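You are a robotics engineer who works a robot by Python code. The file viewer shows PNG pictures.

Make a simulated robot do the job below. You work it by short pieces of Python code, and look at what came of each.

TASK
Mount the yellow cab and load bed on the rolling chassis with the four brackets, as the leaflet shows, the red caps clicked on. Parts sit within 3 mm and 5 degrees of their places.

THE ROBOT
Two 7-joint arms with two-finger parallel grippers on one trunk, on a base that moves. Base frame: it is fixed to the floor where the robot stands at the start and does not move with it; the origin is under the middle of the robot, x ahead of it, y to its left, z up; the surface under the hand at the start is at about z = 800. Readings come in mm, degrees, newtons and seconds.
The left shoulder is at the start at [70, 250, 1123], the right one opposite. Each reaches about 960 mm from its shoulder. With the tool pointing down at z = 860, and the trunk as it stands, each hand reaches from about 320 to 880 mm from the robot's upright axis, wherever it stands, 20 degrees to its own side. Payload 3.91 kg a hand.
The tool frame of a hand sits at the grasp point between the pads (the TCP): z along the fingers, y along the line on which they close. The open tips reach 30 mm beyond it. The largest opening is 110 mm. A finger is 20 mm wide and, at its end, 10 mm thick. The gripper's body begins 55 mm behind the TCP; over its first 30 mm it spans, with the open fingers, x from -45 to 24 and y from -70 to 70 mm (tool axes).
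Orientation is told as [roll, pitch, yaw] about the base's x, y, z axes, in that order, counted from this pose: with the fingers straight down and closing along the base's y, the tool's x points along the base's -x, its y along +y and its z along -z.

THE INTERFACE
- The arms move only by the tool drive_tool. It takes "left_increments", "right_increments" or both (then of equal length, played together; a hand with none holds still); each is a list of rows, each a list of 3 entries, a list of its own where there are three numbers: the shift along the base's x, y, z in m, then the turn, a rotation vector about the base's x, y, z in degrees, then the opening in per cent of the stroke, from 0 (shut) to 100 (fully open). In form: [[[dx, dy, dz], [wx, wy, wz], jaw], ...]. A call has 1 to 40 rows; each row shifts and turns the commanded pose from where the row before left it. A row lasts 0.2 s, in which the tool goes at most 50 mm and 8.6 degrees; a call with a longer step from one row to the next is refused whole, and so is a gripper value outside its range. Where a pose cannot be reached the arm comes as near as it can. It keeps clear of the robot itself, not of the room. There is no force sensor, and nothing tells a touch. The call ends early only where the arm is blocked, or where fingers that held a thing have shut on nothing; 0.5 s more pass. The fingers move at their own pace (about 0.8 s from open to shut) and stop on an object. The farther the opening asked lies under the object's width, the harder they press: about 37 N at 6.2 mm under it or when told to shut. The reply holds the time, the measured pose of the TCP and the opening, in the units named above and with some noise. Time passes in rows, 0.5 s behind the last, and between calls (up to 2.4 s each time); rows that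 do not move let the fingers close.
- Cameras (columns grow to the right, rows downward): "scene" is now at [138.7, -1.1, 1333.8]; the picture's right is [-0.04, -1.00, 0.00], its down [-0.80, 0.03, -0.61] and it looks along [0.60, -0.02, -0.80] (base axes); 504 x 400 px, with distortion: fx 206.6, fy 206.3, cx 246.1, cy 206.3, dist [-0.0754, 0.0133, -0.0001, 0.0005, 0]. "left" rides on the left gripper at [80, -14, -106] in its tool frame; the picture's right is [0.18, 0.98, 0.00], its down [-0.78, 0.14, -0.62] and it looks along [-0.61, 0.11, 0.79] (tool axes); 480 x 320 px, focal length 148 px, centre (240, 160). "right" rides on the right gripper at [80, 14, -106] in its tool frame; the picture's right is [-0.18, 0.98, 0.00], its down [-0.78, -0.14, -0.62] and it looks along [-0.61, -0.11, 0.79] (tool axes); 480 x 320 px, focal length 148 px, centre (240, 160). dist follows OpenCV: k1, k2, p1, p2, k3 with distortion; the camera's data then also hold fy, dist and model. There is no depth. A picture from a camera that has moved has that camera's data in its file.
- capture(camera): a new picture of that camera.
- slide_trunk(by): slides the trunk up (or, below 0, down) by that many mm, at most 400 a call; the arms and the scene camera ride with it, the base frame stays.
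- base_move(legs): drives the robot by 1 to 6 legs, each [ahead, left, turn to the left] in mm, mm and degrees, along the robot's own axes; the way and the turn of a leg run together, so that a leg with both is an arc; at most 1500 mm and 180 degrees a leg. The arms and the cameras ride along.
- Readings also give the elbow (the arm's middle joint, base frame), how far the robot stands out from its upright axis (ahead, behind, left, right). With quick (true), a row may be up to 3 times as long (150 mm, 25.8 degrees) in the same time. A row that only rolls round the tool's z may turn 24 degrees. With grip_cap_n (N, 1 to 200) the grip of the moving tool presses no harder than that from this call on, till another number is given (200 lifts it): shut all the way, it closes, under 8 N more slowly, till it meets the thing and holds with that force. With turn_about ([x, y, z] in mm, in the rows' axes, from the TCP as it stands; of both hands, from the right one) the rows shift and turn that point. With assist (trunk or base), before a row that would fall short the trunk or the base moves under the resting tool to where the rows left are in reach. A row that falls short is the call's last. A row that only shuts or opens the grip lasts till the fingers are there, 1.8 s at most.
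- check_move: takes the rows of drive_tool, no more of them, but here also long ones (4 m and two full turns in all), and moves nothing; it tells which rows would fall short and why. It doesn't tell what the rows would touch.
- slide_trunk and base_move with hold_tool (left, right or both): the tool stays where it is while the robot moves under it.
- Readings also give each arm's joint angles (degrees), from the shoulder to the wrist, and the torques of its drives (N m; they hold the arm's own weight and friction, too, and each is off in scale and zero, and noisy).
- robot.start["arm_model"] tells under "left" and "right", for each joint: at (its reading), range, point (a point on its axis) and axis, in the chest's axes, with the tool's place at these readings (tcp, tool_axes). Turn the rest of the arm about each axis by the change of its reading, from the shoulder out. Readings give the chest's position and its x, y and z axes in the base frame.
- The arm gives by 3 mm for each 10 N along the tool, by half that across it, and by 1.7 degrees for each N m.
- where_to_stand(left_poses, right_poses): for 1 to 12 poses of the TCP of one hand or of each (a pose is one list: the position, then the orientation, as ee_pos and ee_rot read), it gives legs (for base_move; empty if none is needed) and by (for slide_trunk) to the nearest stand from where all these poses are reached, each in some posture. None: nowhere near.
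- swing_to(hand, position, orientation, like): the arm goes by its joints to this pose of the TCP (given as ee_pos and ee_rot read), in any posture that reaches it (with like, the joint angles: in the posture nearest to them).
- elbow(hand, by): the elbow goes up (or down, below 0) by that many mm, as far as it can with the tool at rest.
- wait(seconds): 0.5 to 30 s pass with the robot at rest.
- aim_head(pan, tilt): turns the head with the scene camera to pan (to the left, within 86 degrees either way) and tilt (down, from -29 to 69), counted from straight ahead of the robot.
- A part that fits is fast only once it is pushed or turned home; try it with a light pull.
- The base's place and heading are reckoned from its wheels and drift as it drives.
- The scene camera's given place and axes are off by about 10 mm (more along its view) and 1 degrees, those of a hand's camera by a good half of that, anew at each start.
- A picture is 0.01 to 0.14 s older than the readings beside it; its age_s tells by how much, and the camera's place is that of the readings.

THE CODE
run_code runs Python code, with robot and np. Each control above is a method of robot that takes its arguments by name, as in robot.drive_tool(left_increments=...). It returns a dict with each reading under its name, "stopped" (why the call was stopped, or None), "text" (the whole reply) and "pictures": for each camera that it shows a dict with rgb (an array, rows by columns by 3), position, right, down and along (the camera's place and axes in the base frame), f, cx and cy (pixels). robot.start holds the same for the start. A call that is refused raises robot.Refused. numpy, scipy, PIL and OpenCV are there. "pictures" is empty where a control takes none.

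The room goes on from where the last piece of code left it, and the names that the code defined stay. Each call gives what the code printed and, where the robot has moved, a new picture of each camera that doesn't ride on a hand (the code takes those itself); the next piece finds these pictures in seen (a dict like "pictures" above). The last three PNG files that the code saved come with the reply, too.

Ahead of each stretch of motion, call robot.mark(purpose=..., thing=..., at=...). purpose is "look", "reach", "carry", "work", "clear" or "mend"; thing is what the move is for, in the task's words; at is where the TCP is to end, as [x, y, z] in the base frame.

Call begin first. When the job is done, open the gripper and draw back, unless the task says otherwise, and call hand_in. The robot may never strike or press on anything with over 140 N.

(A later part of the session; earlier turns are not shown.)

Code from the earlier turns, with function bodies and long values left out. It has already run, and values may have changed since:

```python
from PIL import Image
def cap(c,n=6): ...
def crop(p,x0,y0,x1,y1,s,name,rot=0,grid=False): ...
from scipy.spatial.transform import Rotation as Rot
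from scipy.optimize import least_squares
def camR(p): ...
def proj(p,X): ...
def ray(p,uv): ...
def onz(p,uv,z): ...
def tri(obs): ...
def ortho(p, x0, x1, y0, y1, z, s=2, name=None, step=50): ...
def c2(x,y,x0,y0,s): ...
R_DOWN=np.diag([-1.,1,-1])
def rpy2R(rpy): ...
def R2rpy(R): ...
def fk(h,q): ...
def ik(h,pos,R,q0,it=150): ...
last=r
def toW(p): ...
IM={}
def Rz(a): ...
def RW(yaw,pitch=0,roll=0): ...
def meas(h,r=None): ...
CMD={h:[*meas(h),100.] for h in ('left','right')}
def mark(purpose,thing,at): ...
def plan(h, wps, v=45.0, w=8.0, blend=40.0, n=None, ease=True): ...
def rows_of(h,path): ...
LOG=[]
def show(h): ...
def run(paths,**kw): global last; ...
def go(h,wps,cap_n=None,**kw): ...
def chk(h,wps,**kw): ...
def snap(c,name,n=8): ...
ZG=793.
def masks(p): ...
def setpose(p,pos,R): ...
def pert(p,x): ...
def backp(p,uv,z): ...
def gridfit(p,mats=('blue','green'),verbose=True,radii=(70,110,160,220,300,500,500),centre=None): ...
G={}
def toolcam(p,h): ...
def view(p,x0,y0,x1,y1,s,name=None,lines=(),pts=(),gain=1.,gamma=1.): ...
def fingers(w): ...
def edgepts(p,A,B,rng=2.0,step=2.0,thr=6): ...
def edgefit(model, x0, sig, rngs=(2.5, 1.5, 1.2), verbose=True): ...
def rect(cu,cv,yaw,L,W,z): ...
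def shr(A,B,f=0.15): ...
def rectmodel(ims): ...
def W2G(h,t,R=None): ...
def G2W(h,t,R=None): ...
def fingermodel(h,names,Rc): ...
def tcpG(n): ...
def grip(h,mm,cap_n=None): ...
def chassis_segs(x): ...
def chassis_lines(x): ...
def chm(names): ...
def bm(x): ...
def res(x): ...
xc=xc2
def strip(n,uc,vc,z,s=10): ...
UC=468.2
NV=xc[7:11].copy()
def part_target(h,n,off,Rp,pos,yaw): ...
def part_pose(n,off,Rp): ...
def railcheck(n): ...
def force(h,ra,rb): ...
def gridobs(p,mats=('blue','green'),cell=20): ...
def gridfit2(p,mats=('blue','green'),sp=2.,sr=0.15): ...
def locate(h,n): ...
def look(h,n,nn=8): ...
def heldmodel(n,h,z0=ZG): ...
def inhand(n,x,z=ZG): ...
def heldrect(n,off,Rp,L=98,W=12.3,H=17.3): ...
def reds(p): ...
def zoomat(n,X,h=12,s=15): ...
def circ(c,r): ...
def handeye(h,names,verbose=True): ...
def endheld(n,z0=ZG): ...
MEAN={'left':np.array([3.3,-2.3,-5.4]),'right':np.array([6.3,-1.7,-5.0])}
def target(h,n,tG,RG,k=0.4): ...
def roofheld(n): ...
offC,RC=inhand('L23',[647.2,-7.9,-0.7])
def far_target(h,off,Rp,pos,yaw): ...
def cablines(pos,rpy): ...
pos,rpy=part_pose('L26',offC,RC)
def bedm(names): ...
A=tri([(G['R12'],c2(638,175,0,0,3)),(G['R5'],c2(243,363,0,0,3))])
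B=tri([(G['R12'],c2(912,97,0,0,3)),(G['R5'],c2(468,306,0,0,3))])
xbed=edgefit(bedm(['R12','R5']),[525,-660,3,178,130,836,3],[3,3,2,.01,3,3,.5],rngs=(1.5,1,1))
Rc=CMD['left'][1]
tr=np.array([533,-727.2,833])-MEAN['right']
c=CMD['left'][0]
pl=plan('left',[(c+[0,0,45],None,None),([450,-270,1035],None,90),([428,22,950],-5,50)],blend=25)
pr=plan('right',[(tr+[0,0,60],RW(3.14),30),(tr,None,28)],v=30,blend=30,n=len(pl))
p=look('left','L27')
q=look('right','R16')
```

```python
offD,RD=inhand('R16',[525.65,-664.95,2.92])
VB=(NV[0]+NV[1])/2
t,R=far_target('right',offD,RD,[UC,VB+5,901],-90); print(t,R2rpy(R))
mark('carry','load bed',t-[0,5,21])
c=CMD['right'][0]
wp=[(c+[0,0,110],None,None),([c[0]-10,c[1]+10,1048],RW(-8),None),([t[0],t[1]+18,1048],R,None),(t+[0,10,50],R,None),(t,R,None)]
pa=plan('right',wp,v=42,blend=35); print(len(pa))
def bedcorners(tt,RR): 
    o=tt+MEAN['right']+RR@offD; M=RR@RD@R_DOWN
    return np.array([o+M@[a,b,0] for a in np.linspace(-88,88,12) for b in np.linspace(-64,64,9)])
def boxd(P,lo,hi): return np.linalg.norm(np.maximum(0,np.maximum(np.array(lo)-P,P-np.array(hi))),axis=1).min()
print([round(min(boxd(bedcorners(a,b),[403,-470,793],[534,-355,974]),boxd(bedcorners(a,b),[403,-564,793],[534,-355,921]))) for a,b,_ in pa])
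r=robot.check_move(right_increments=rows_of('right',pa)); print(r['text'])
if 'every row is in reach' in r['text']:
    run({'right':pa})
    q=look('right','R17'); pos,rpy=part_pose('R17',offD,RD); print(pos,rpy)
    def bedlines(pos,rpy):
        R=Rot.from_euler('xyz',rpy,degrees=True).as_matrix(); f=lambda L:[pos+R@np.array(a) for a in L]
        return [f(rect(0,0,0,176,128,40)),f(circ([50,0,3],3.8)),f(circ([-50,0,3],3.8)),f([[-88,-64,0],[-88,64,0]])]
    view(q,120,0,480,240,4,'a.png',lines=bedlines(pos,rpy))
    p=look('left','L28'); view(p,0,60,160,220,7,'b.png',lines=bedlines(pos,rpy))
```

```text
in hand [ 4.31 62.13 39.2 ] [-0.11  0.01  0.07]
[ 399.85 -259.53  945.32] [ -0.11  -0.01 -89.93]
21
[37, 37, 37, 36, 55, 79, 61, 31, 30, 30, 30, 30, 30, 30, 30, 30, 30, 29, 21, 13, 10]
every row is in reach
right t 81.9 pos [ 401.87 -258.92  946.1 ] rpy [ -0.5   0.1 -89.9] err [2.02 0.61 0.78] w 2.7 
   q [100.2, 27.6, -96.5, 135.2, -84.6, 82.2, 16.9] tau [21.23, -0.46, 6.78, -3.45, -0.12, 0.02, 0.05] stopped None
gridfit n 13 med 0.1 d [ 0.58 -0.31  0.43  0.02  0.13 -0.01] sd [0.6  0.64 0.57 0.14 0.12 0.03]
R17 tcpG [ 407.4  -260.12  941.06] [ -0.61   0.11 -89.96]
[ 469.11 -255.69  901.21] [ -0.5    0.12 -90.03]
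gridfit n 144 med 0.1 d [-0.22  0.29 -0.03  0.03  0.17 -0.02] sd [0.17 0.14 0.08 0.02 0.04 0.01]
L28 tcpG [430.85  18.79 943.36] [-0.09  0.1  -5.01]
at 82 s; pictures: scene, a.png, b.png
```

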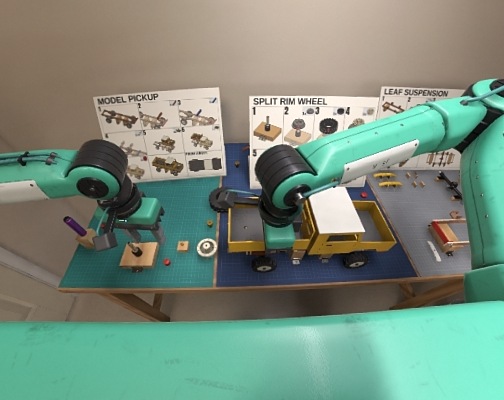

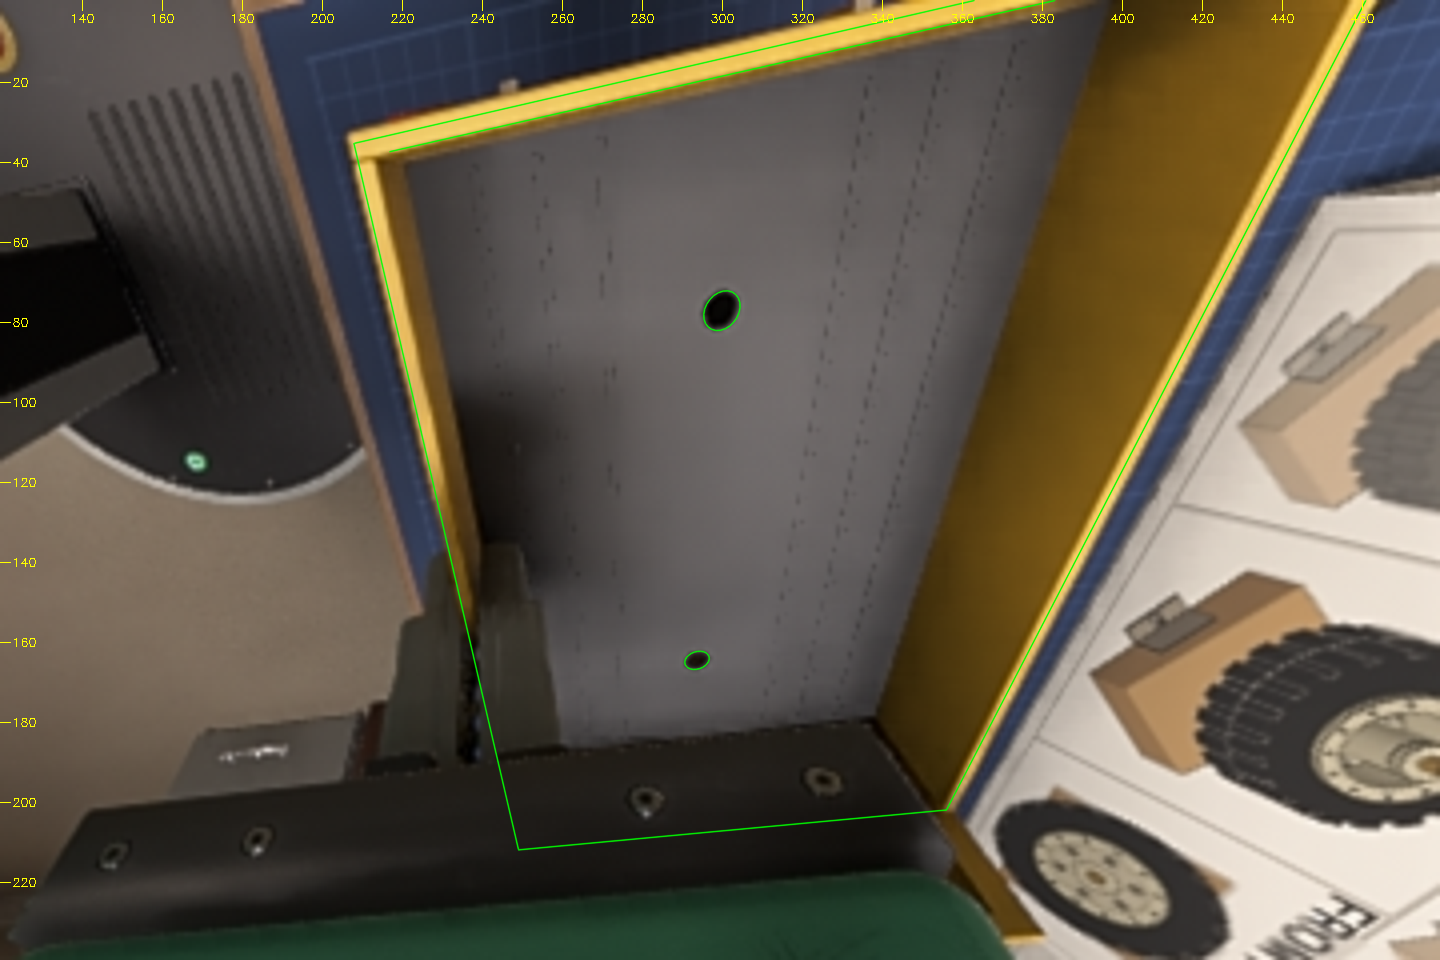

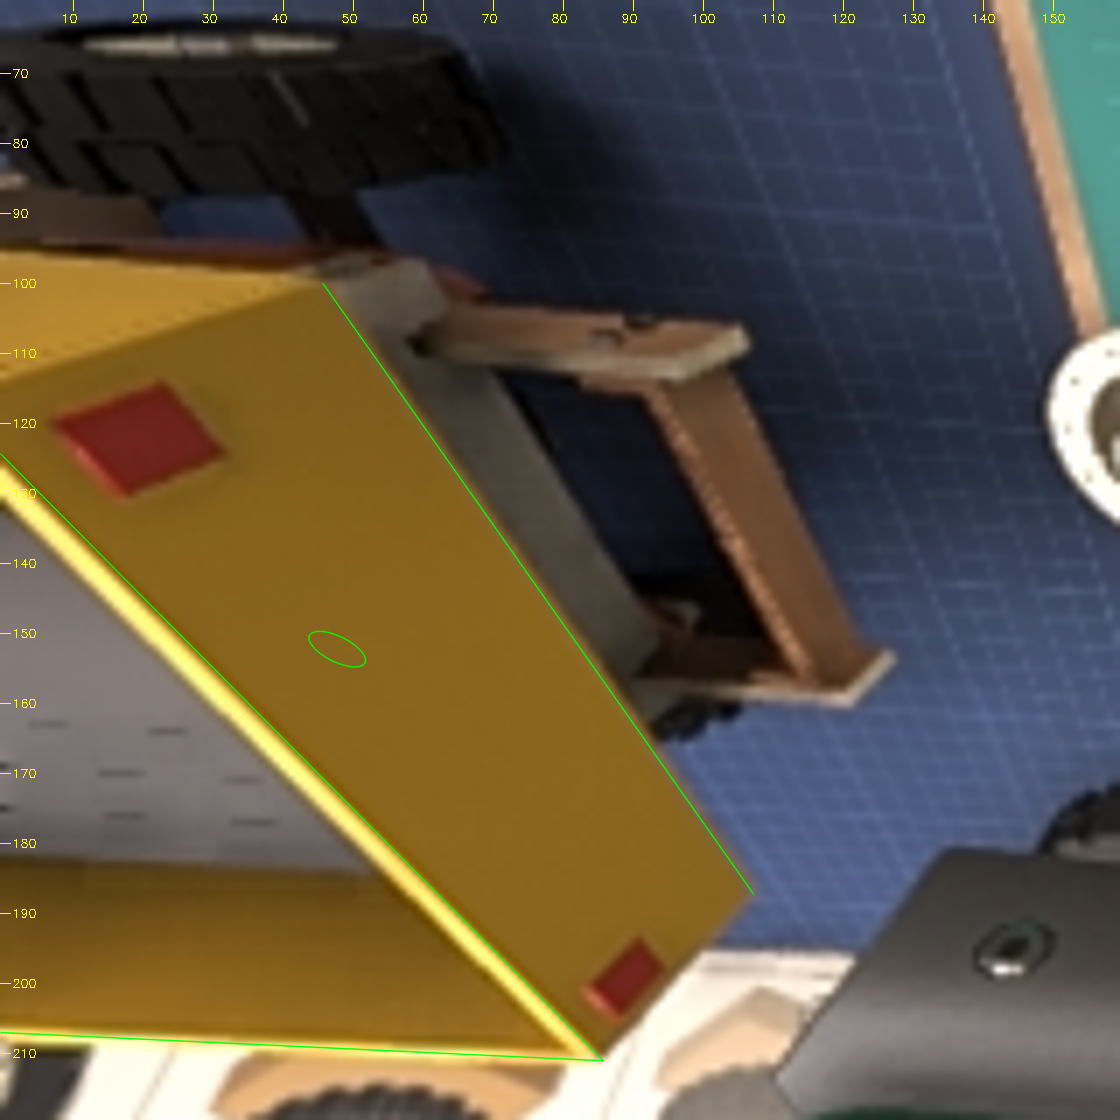

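```python
t1,R=part_target('right','R17',offD,RD,[UC,VB,894],-90)
t2,R=part_target('right','R17',offD,RD,[UC,VB,885],-90)
go('right',[(t1,R,None),(t2,R,None)],v=4.5,blend=1.5)
q=look('right','R18'); pos,rpy=part_pose('R18',offD,RD); print(pos,rpy); print(force('right',LOG[-2],LOG[-1]))
view(q,260,60,340,180,9,'a.png')
p=look('left','L29'); view(p,0,60,160,220,6,'b.png',lines=bedlines(pos,rpy));
```

```text
right t 83.8 pos [ 399.64 -267.13  929.1 ] rpy [  0.2  -0.2 -89.9] err [ 0.54 -1.93  0.23] w 2.7 
   q [98.6, 28.5, -98.5, 136.5, -88.3, 81.7, 17.4] tau [20.56, -0.63, 6.32, -2.59, -0.2, 0.05, -0.06] stopped None
gridfit n 17 med 0.1 d [ 1.11 -0.29 -0.15  0.05  0.12  0.1 ] sd [0.83 0.54 0.65 0.12 0.17 0.03]
R18 tcpG [ 405.9  -268.29  923.44] [  0.1   -0.16 -89.84]
[ 468.08 -263.91  884.33] [  0.21  -0.15 -89.91]
[-1.58 -0.46 -1.13]
gridfit n 143 med 0.1 d [-0.37  0.38 -0.11  0.02  0.1  -0.03] sd [0.16 0.13 0.08 0.02 0.04 0.01]
L29 tcpG [430.91  18.72 943.3 ] [-0.09  0.12 -5.02]
at 84 s; pictures: scene, a.png, b.png
```

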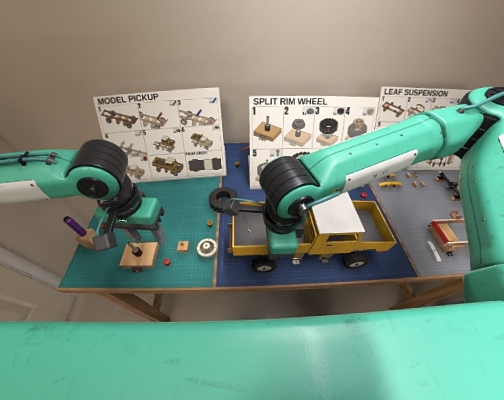

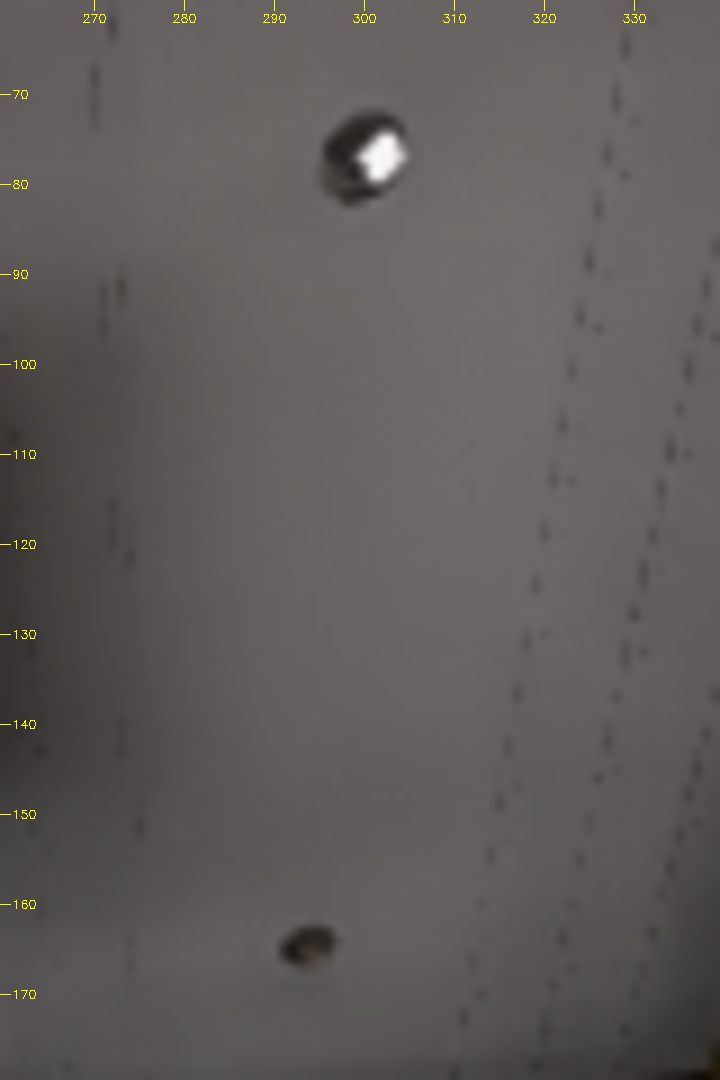

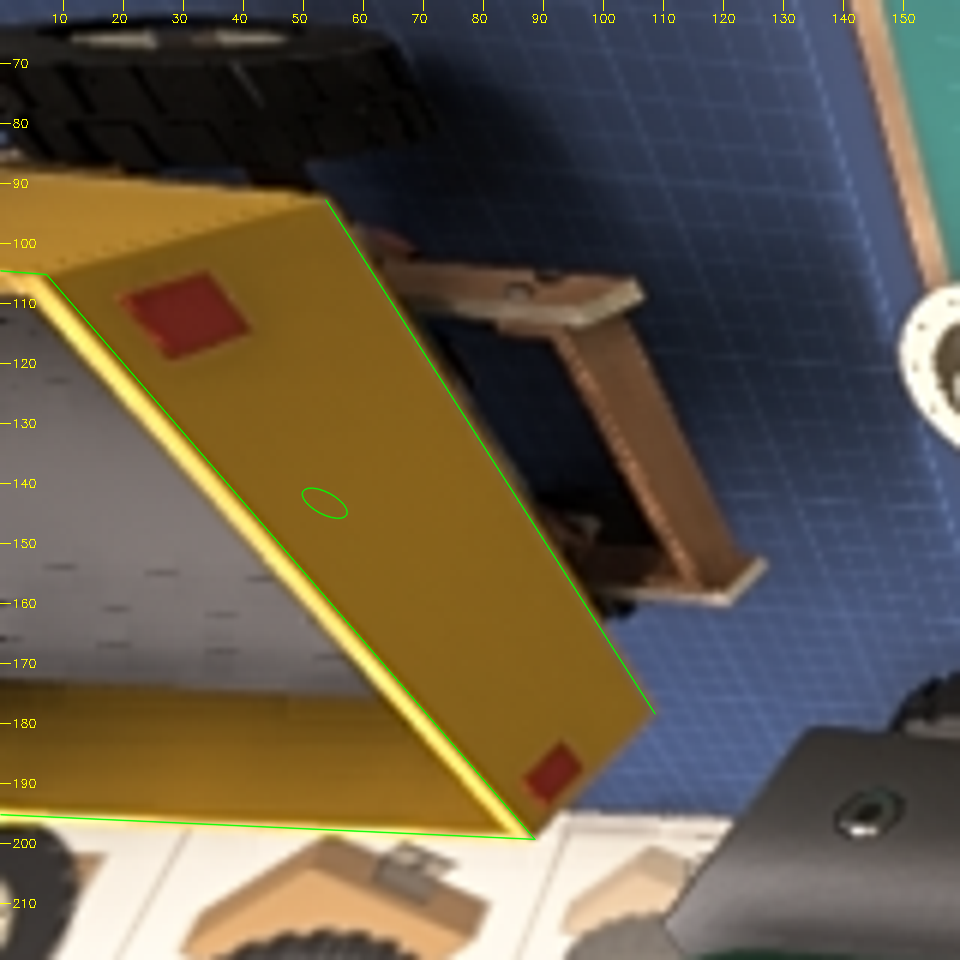

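```python
c=CMD['right'][0]
go('right',[(c+[0,1.6,-1.5],None,None),(c+[0,1.6,-6.3],None,None)],v=3.5,blend=1)
q=look('right','R19'); pos,rpy=part_pose('R19',offD,RD); print(pos,rpy); print(force('right',LOG[-3],LOG[-1]))
view(q,260,60,340,180,9,'a.png')
p=look('left','L30'); view(p,0,60,160,220,6,'b.png',lines=bedlines(np.array([UC,VB,880]),[0,0,-90])+chassis_lines(xc))
s=snap('scene','S4'); view(s,215,170,410,290,8,'c.png');
```

```text
right t 84.6 pos [ 400.44 -266.1   924.1 ] rpy [  0.4   0.1 -90. ] err [ 1.34 -2.5   1.53] w 2.7 
   q [98.1, 28.3, -98.9, 136.3, -89.3, 81.4, 17.6] tau [18.51, -2.2, 4.12, -2.45, 0.1, -0.18, 0.05] stopped None
gridfit n 25 med 0.1 d [ 0.56  0.31 -0.13  0.04  0.11  0.16] sd [0.76 0.4  0.6  0.09 0.15 0.02]
R19 tcpG [ 406.24 -266.68  918.46] [  0.31   0.13 -89.88]
[ 468.57 -262.15  879.61] [  0.42   0.15 -89.95]
[-2.78  2.2  -9.2 ]
gridfit n 143 med 0.1 d [-0.11  0.39 -0.03  0.02  0.19 -0.03] sd [0.17 0.14 0.08 0.02 0.04 0.01]
L30 tcpG [430.8   18.79 943.44] [-0.1   0.11 -5.02]
at 85 s; pictures: scene, a.png, b.png, c.png
```

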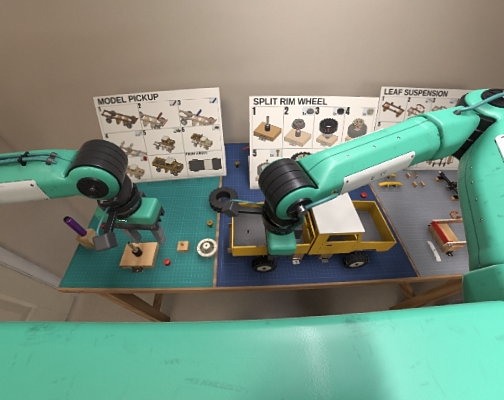

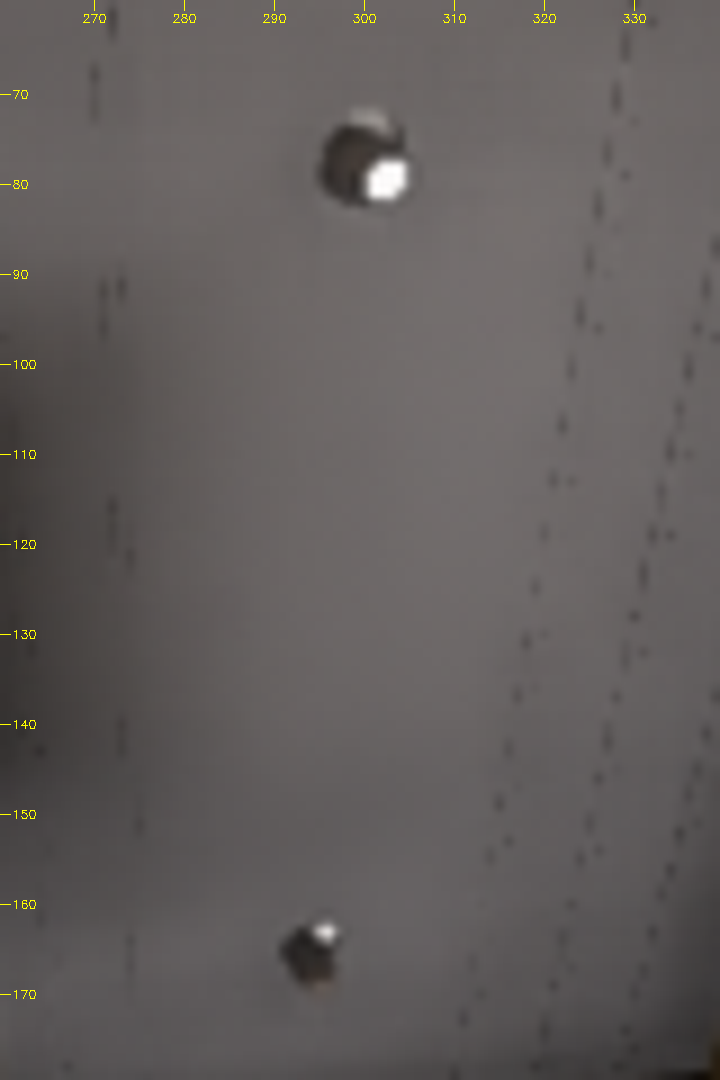

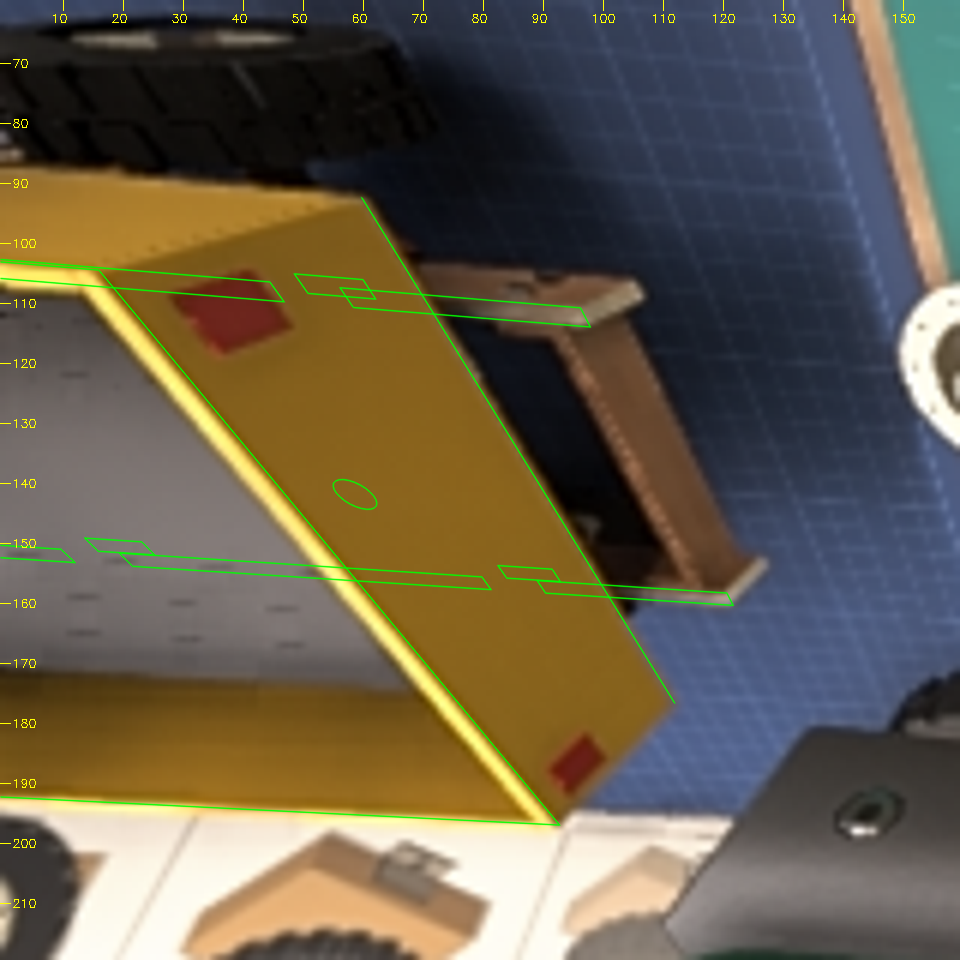

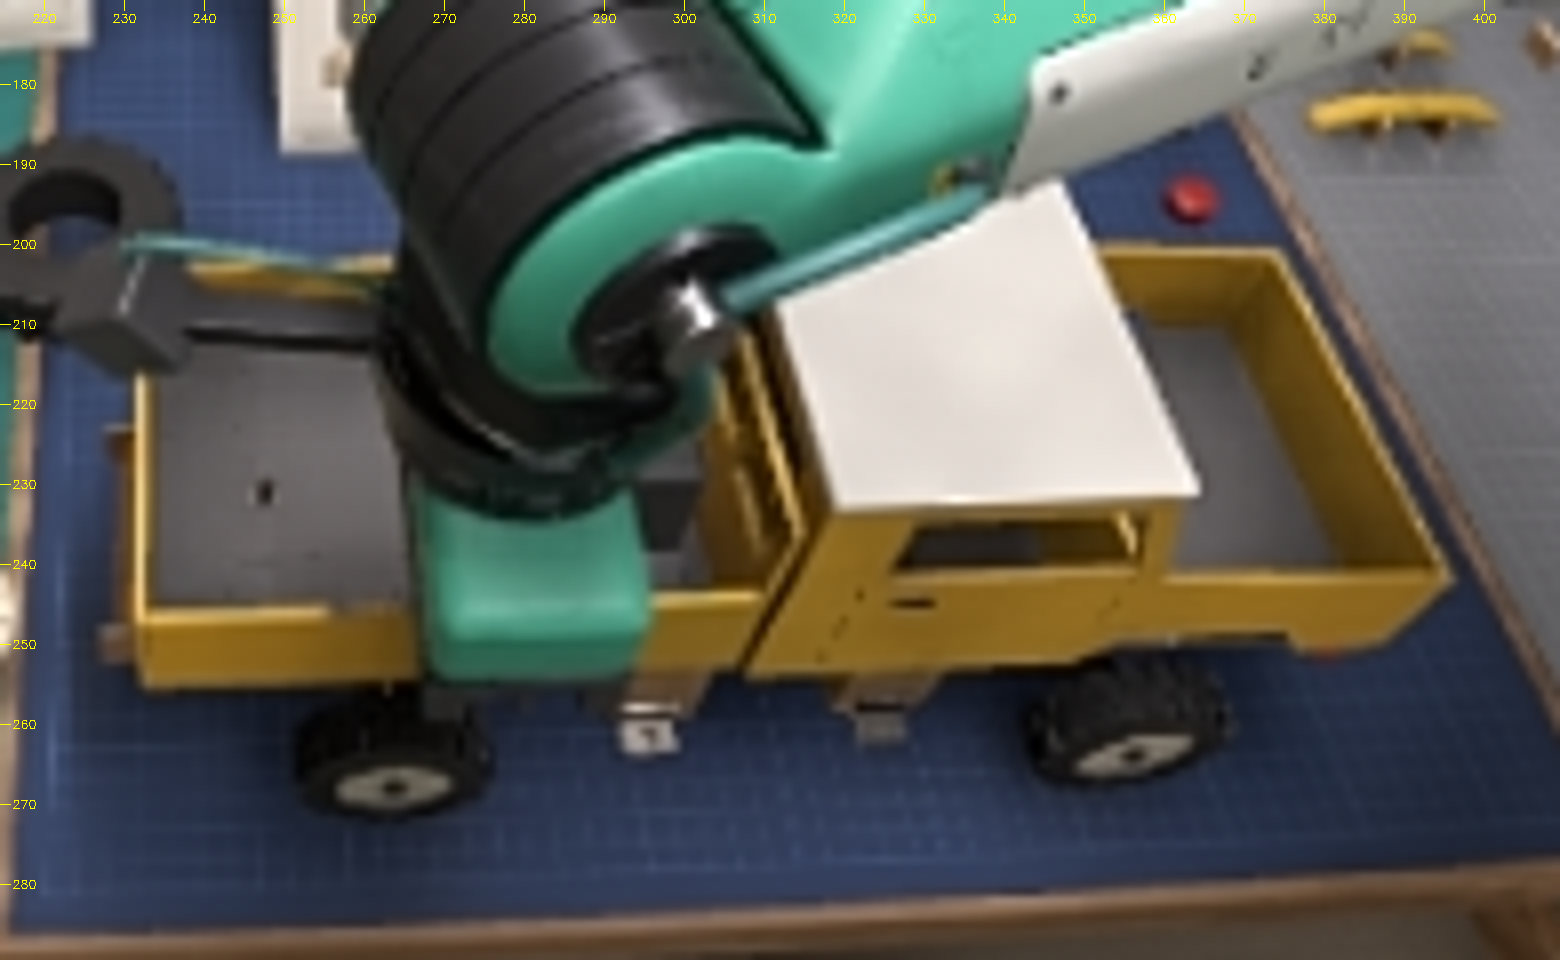

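```python
# scene camera pose from known points
ps=IM['S4']
kn=[(c2(1198,493,215,170,8),[402.9,-454,973]),(c2(838,510,215,170,8),[402.9,-355,973]),(c2(1060,183,215,170,8),[533.5,-454,973]),(c2(143,617,215,170,8),[404.2,-174,920]),(c2(265,492,215,170,8),[468.2,-211.9,886]),(c2(1192,201,215,170,8),[654,-625,799])]
for b in reds(IM['S3']):
    X=onz(IM['S3'],b[:2],800)
    if abs(X[1]-8)<10: kn.append((np.array(b[:2]),[426.5,13.5,802]))
for b in reds(IM['S2']):
    X=onz(IM['S2'],b[:2],800)
    if abs(X[1]-236)<10: kn.append((np.array(b[:2]),[552,245,802]))
kn.append((c2(281,152,215,170,8),[700,-229,794]))
s=least_squares(lambda x:np.r_[np.concatenate([proj(pert(ps,x),X)-uv for uv,X in kn])/.4,x[:3]/10,x[3:]/1],np.zeros(6)); print(s.x,s.fun.round(1))
xs_=s.x
for n in ('S1','S2','S3','S4'): G[n]=pert(IM[n],xs_)
view(G['S3'],205,75,405,200,8,'a.png')
view(G['L1'],255,70,345,200,9,'b.png')
view(G['R1'],180,100,290,200,12,'c.png');
```

```text
[-4.2   4.17  2.08 -0.22 -1.19  0.36] [  2.5   4.1   0.2   2.4  -4.2 -12.5  -0.8   3.3   0.9   0.1  -3.2   3.7   1.8  -0.9   0.5  -2.5   1.7   1.7  -0.4   0.4   0.2  -0.2  -1.2   0.4]
at 85 s; pictures: a.png, b.png, c.png
```

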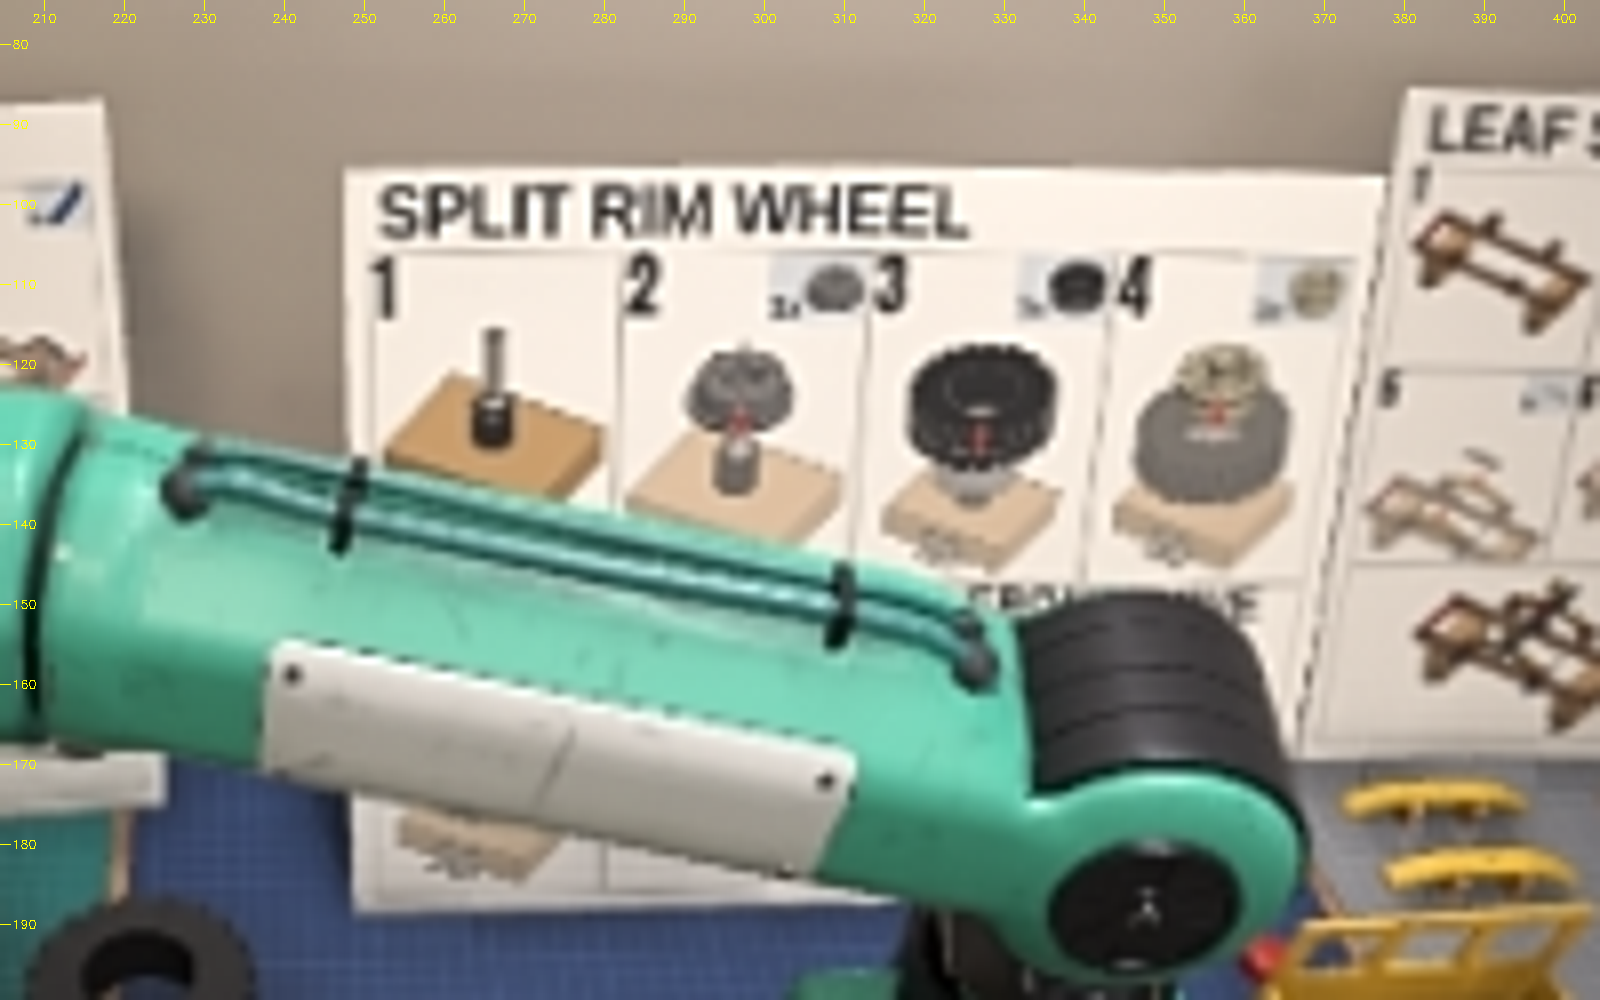

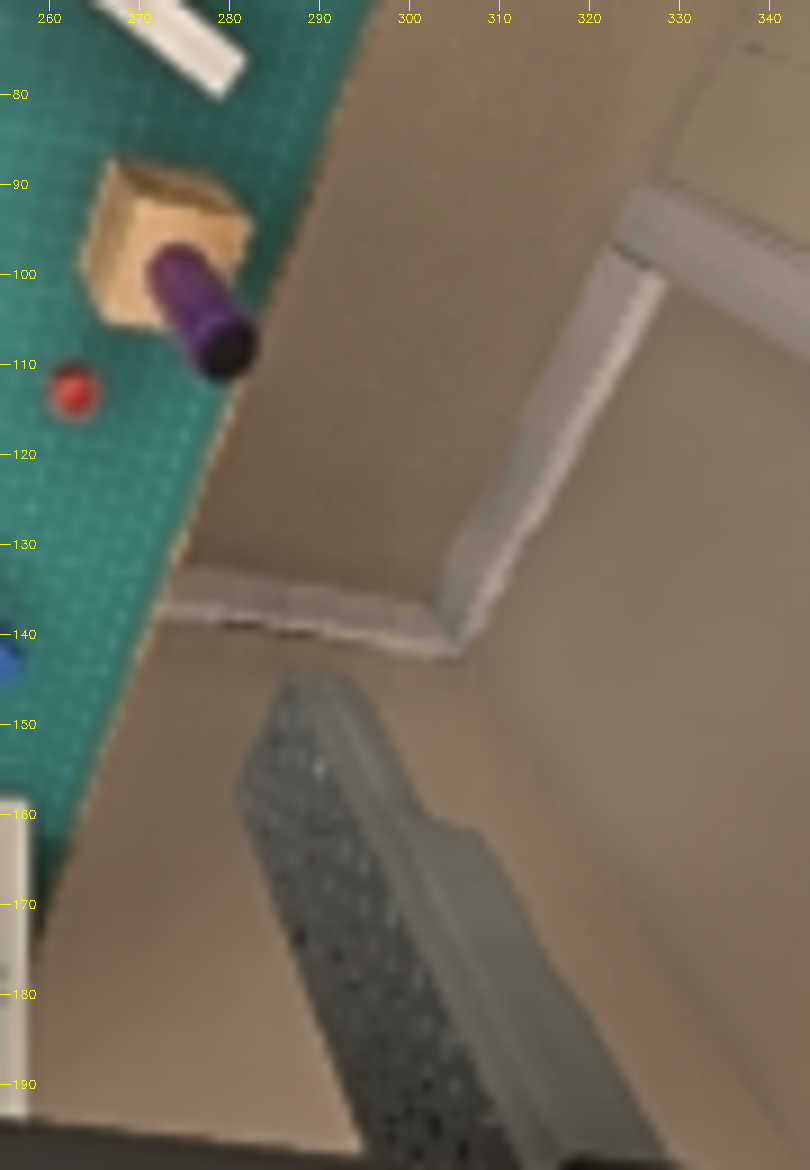

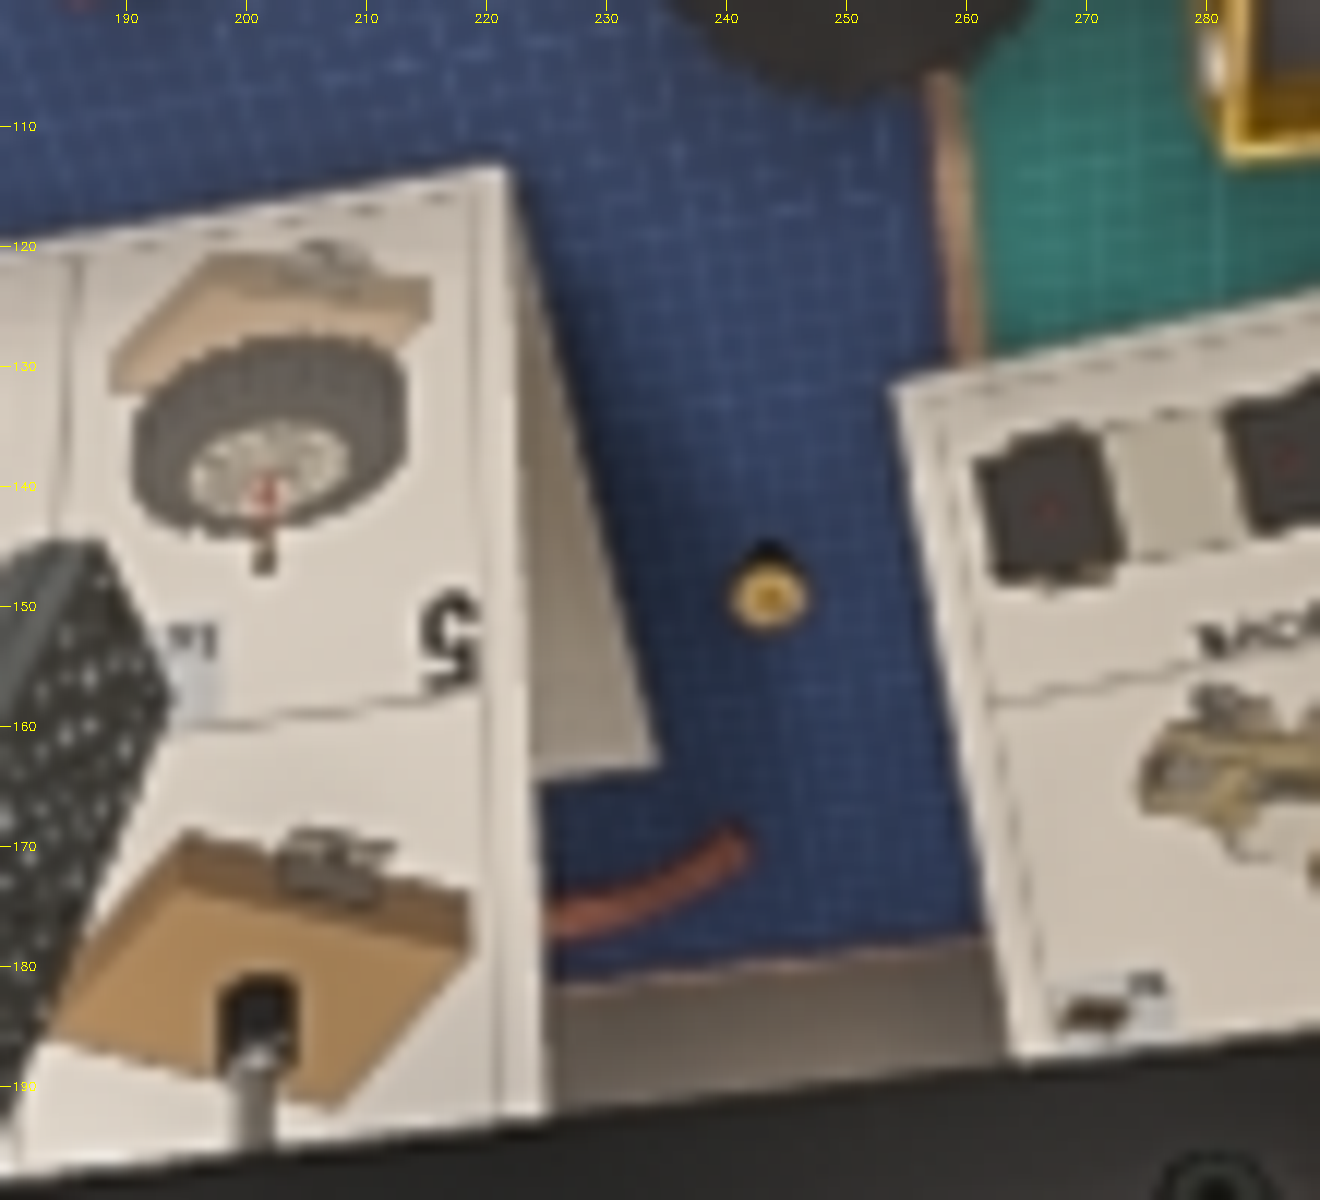

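```python
kn.pop(2)
s=least_squares(lambda x:np.r_[np.concatenate([proj(pert(ps,x),X)-uv for uv,X in kn])/.4,x[:3]/10,x[3:]/1],np.zeros(6)); print(s.x,s.fun.round(1))
xs_=s.x
for n in ('S1','S2','S3','S4'): G[n]=pert(IM[n],xs_)
def onplane(p,uv,ax,val):
    d=ray(p,uv); o=np.asarray(p['position'],float); return o+d*(val-o[ax])/d[ax]
print('"5"',*tri([(G['R1'],c2(450,640,180,100,12)),(G['L1'],c2(405,645,0,0,4)),(G['S1'],c2(765,340,0,40,3))]))
print('hub1',*tri([(G['R1'],c2(258,1020,180,100,12)),(G['S3'],c2(492,428,205,75,8))]))
print('"2"',*tri([(G['L1'],c2(140,800,0,0,4)),(G['L0'],c2(612,505,0,160,8)),(G['S3'],c2(643,285,205,75,8))]))
for z in (1020,1040,1060,1080): print(z,onz(G['S3'],c2(345,169,205,75,8),z),onz(G['S3'],c2(1385,177,205,75,8),z),onz(G['L0'],c2(500,630,0,160,8),z),'| leaf3',onz(G['S3'],c2(1408,88,205,75,8),z),'| leaf1',onz(G['S3'],c2(103,98,205,75,8),z))
print('wall foot',onz(G['L1'],c2(190,567,255,70,9),-5),onz(G['L1'],c2(432,598,255,70,9),-5))
print('skirting top corner',*tri([(G['L1'],c2(457,657,255,70,9)),(G['L0'],c2(968,367,0,0,3)),(G['S0'] if 'S0' in G else pert(IM['S0'],xs_),c2(232,770,0,0,3))]))
print('table back',onz(G['R1'],c2(560,990,180,100,12),ZG),onz(G['R1'],c2(980,940,180,100,12),ZG))
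print('brown spring end',onz(G['R1'],c2(738,845,180,100,12),805))
print(last['text'])
```

```text
[-4.23  0.29  0.07  0.29 -1.17  0.12] [ 2.5  0.1 -0.7 -0.6 -2.1  2.3 -0.1 -1.2 -2.6 -0.1  1.6 -0.5  0.2 -0.6  0.9  0.4 -0.4  0.   0.   0.3 -1.2  0.1]
"5" [ 760.26 -245.27  905.75] [array([-0.1, -0.3]), array([0.2, 0. ]), array([ 0.1, -0.2])]
hub1 [ 801.93 -287.67  972.41] [array([ 0.3, -0.3]), array([ 0.2, -0.3])]
"2" [ 821.55 -346.33 1022.59] [array([ 3.8, -0.1]), array([-2.3,  0.2]), array([ 0.3, -0.4])]
1020 [ 936.3  -232.23 1020.  ] [ 929.61 -702.91 1020.  ] [ 923.79 -480.15 1020.  ] | leaf3 [1033.49 -764.15 1020.  ] | leaf1 [1022.95 -120.76 1020.  ]
1040 [ 888.86 -230.55 1040.  ] [ 882.59 -671.26 1040.  ] [ 884.14 -424.92 1040.  ] | leaf3 [ 979.86 -728.6  1040.  ] | leaf1 [ 969.99 -126.18 1040.  ]
1060 [ 841.42 -228.88 1060.  ] [ 835.58 -639.61 1060.  ] [ 844.48 -369.68 1060.  ] | leaf3 [ 926.23 -693.05 1060.  ] | leaf1 [ 917.04 -131.6  1060.  ]
1080 [ 793.98 -227.2  1080.  ] [ 788.57 -607.96 1080.  ] [ 804.83 -314.44 1080.  ] | leaf3 [ 872.6 -657.5 1080. ] | leaf1 [ 864.08 -137.02 1080.  ]
wall foot [990.68 605.82  -5.  ] [979.28 878.06  -5.  ]
skirting top corner [969.85 858.6  143.89] [array([1.3, 0.4]), array([-0.4, -0.4]), array([ 1.4, -0.6])]
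table back [ 988.77 -281.31  793.  ] [ 988.1  -135.19  793.  ]
brown spring end [ 921.11 -207.45  805.  ]
t: 84.6
left_ee_pos: [407.4, 131.6, 949.3]
left_ee_rot: [-0.1, -0.1, 10.2]
left_width: 50.5
left_joint angles: [99.4, 58.6, -96.7, 140.4, 94.1, -87.1, 76.2]
left_joint torques: [14.96, -1.91, 7.21, -0.84, 0.0, 0.01, -0.1]
left_elbow: [235.7, 460.5, 1158.0]
right_ee_pos: [456.2, -151.8, 924.1]
right_ee_rot: [0.4, 0.1, -74.8]
right_width: 2.7
right_joint angles: [98.1, 28.3, -98.9, 136.3, -89.3, 81.4, 17.6]
right_joint torques: [18.51, -2.2, 4.12, -2.45, 0.1, -0.18, 0.05]
right_elbow: [631.0, -470.3, 1169.8]
right joints allow a turn about the tool's z of: [150.0, -190.0]
trunk travel left (down, up): [-558.0, 382.0]
robot x, y, heading: [106.9, -180.8, 15.6]
stands out: [500.0, 290.0, 652.0, 492.0]
chest position: [109.9, -176.9, 1120.6]
chest axes: [[0.964, 0.266, -0.0032], [-0.266, 0.964, -0.0007], [0.0029, 0.0015, 1.0]]
head pan, tilt: [-2.2, 52.5]
at 85 s; pictures: none, as the robot has not moved
```

```python
p=G['L22']
b=onz(p,c2(441,790,0,90,9),797); print('strut foot',b,'edge',onplane(p,c2(145,455,0,90,9),1,b[1]),'other edge',onplane(p,c2(0,985,0,90,9),1,b[1]),onplane(p,c2(405,812,0,90,9),1,b[1]),onz(p,c2(0,985,0,90,9),797),onz(p,c2(145,455,0,90,9),797))
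Image.fromarray(np.hstack([view(G['L23'],0,100,110,280,6,gamma=.8),view(G['L12'],0,140,110,320,6,gamma=.8)])).save('a.png')
Image.fromarray(np.hstack([view(G['L22'],370,40,480,170,6),view(G['L2'],235,95,345,225,6)])).save('b.png')
Image.fromarray(np.hstack([view(G['R17'],0,0,240,320,3,gamma=.7),view(G['L17'],0,0,240,320,3,gamma=.7)])).save('c.png')
```

```text
strut foot [ 878.98 -311.3   797.  ] edge [ 777.5  -311.3   796.93] other edge [ 857.82 -311.3   873.56] [ 878.18 -311.3   805.59] [ 989.4  -487.59  797.  ] [ 777.44 -311.19  797.  ]
at 85 s; pictures: a.png, b.png, c.png
```

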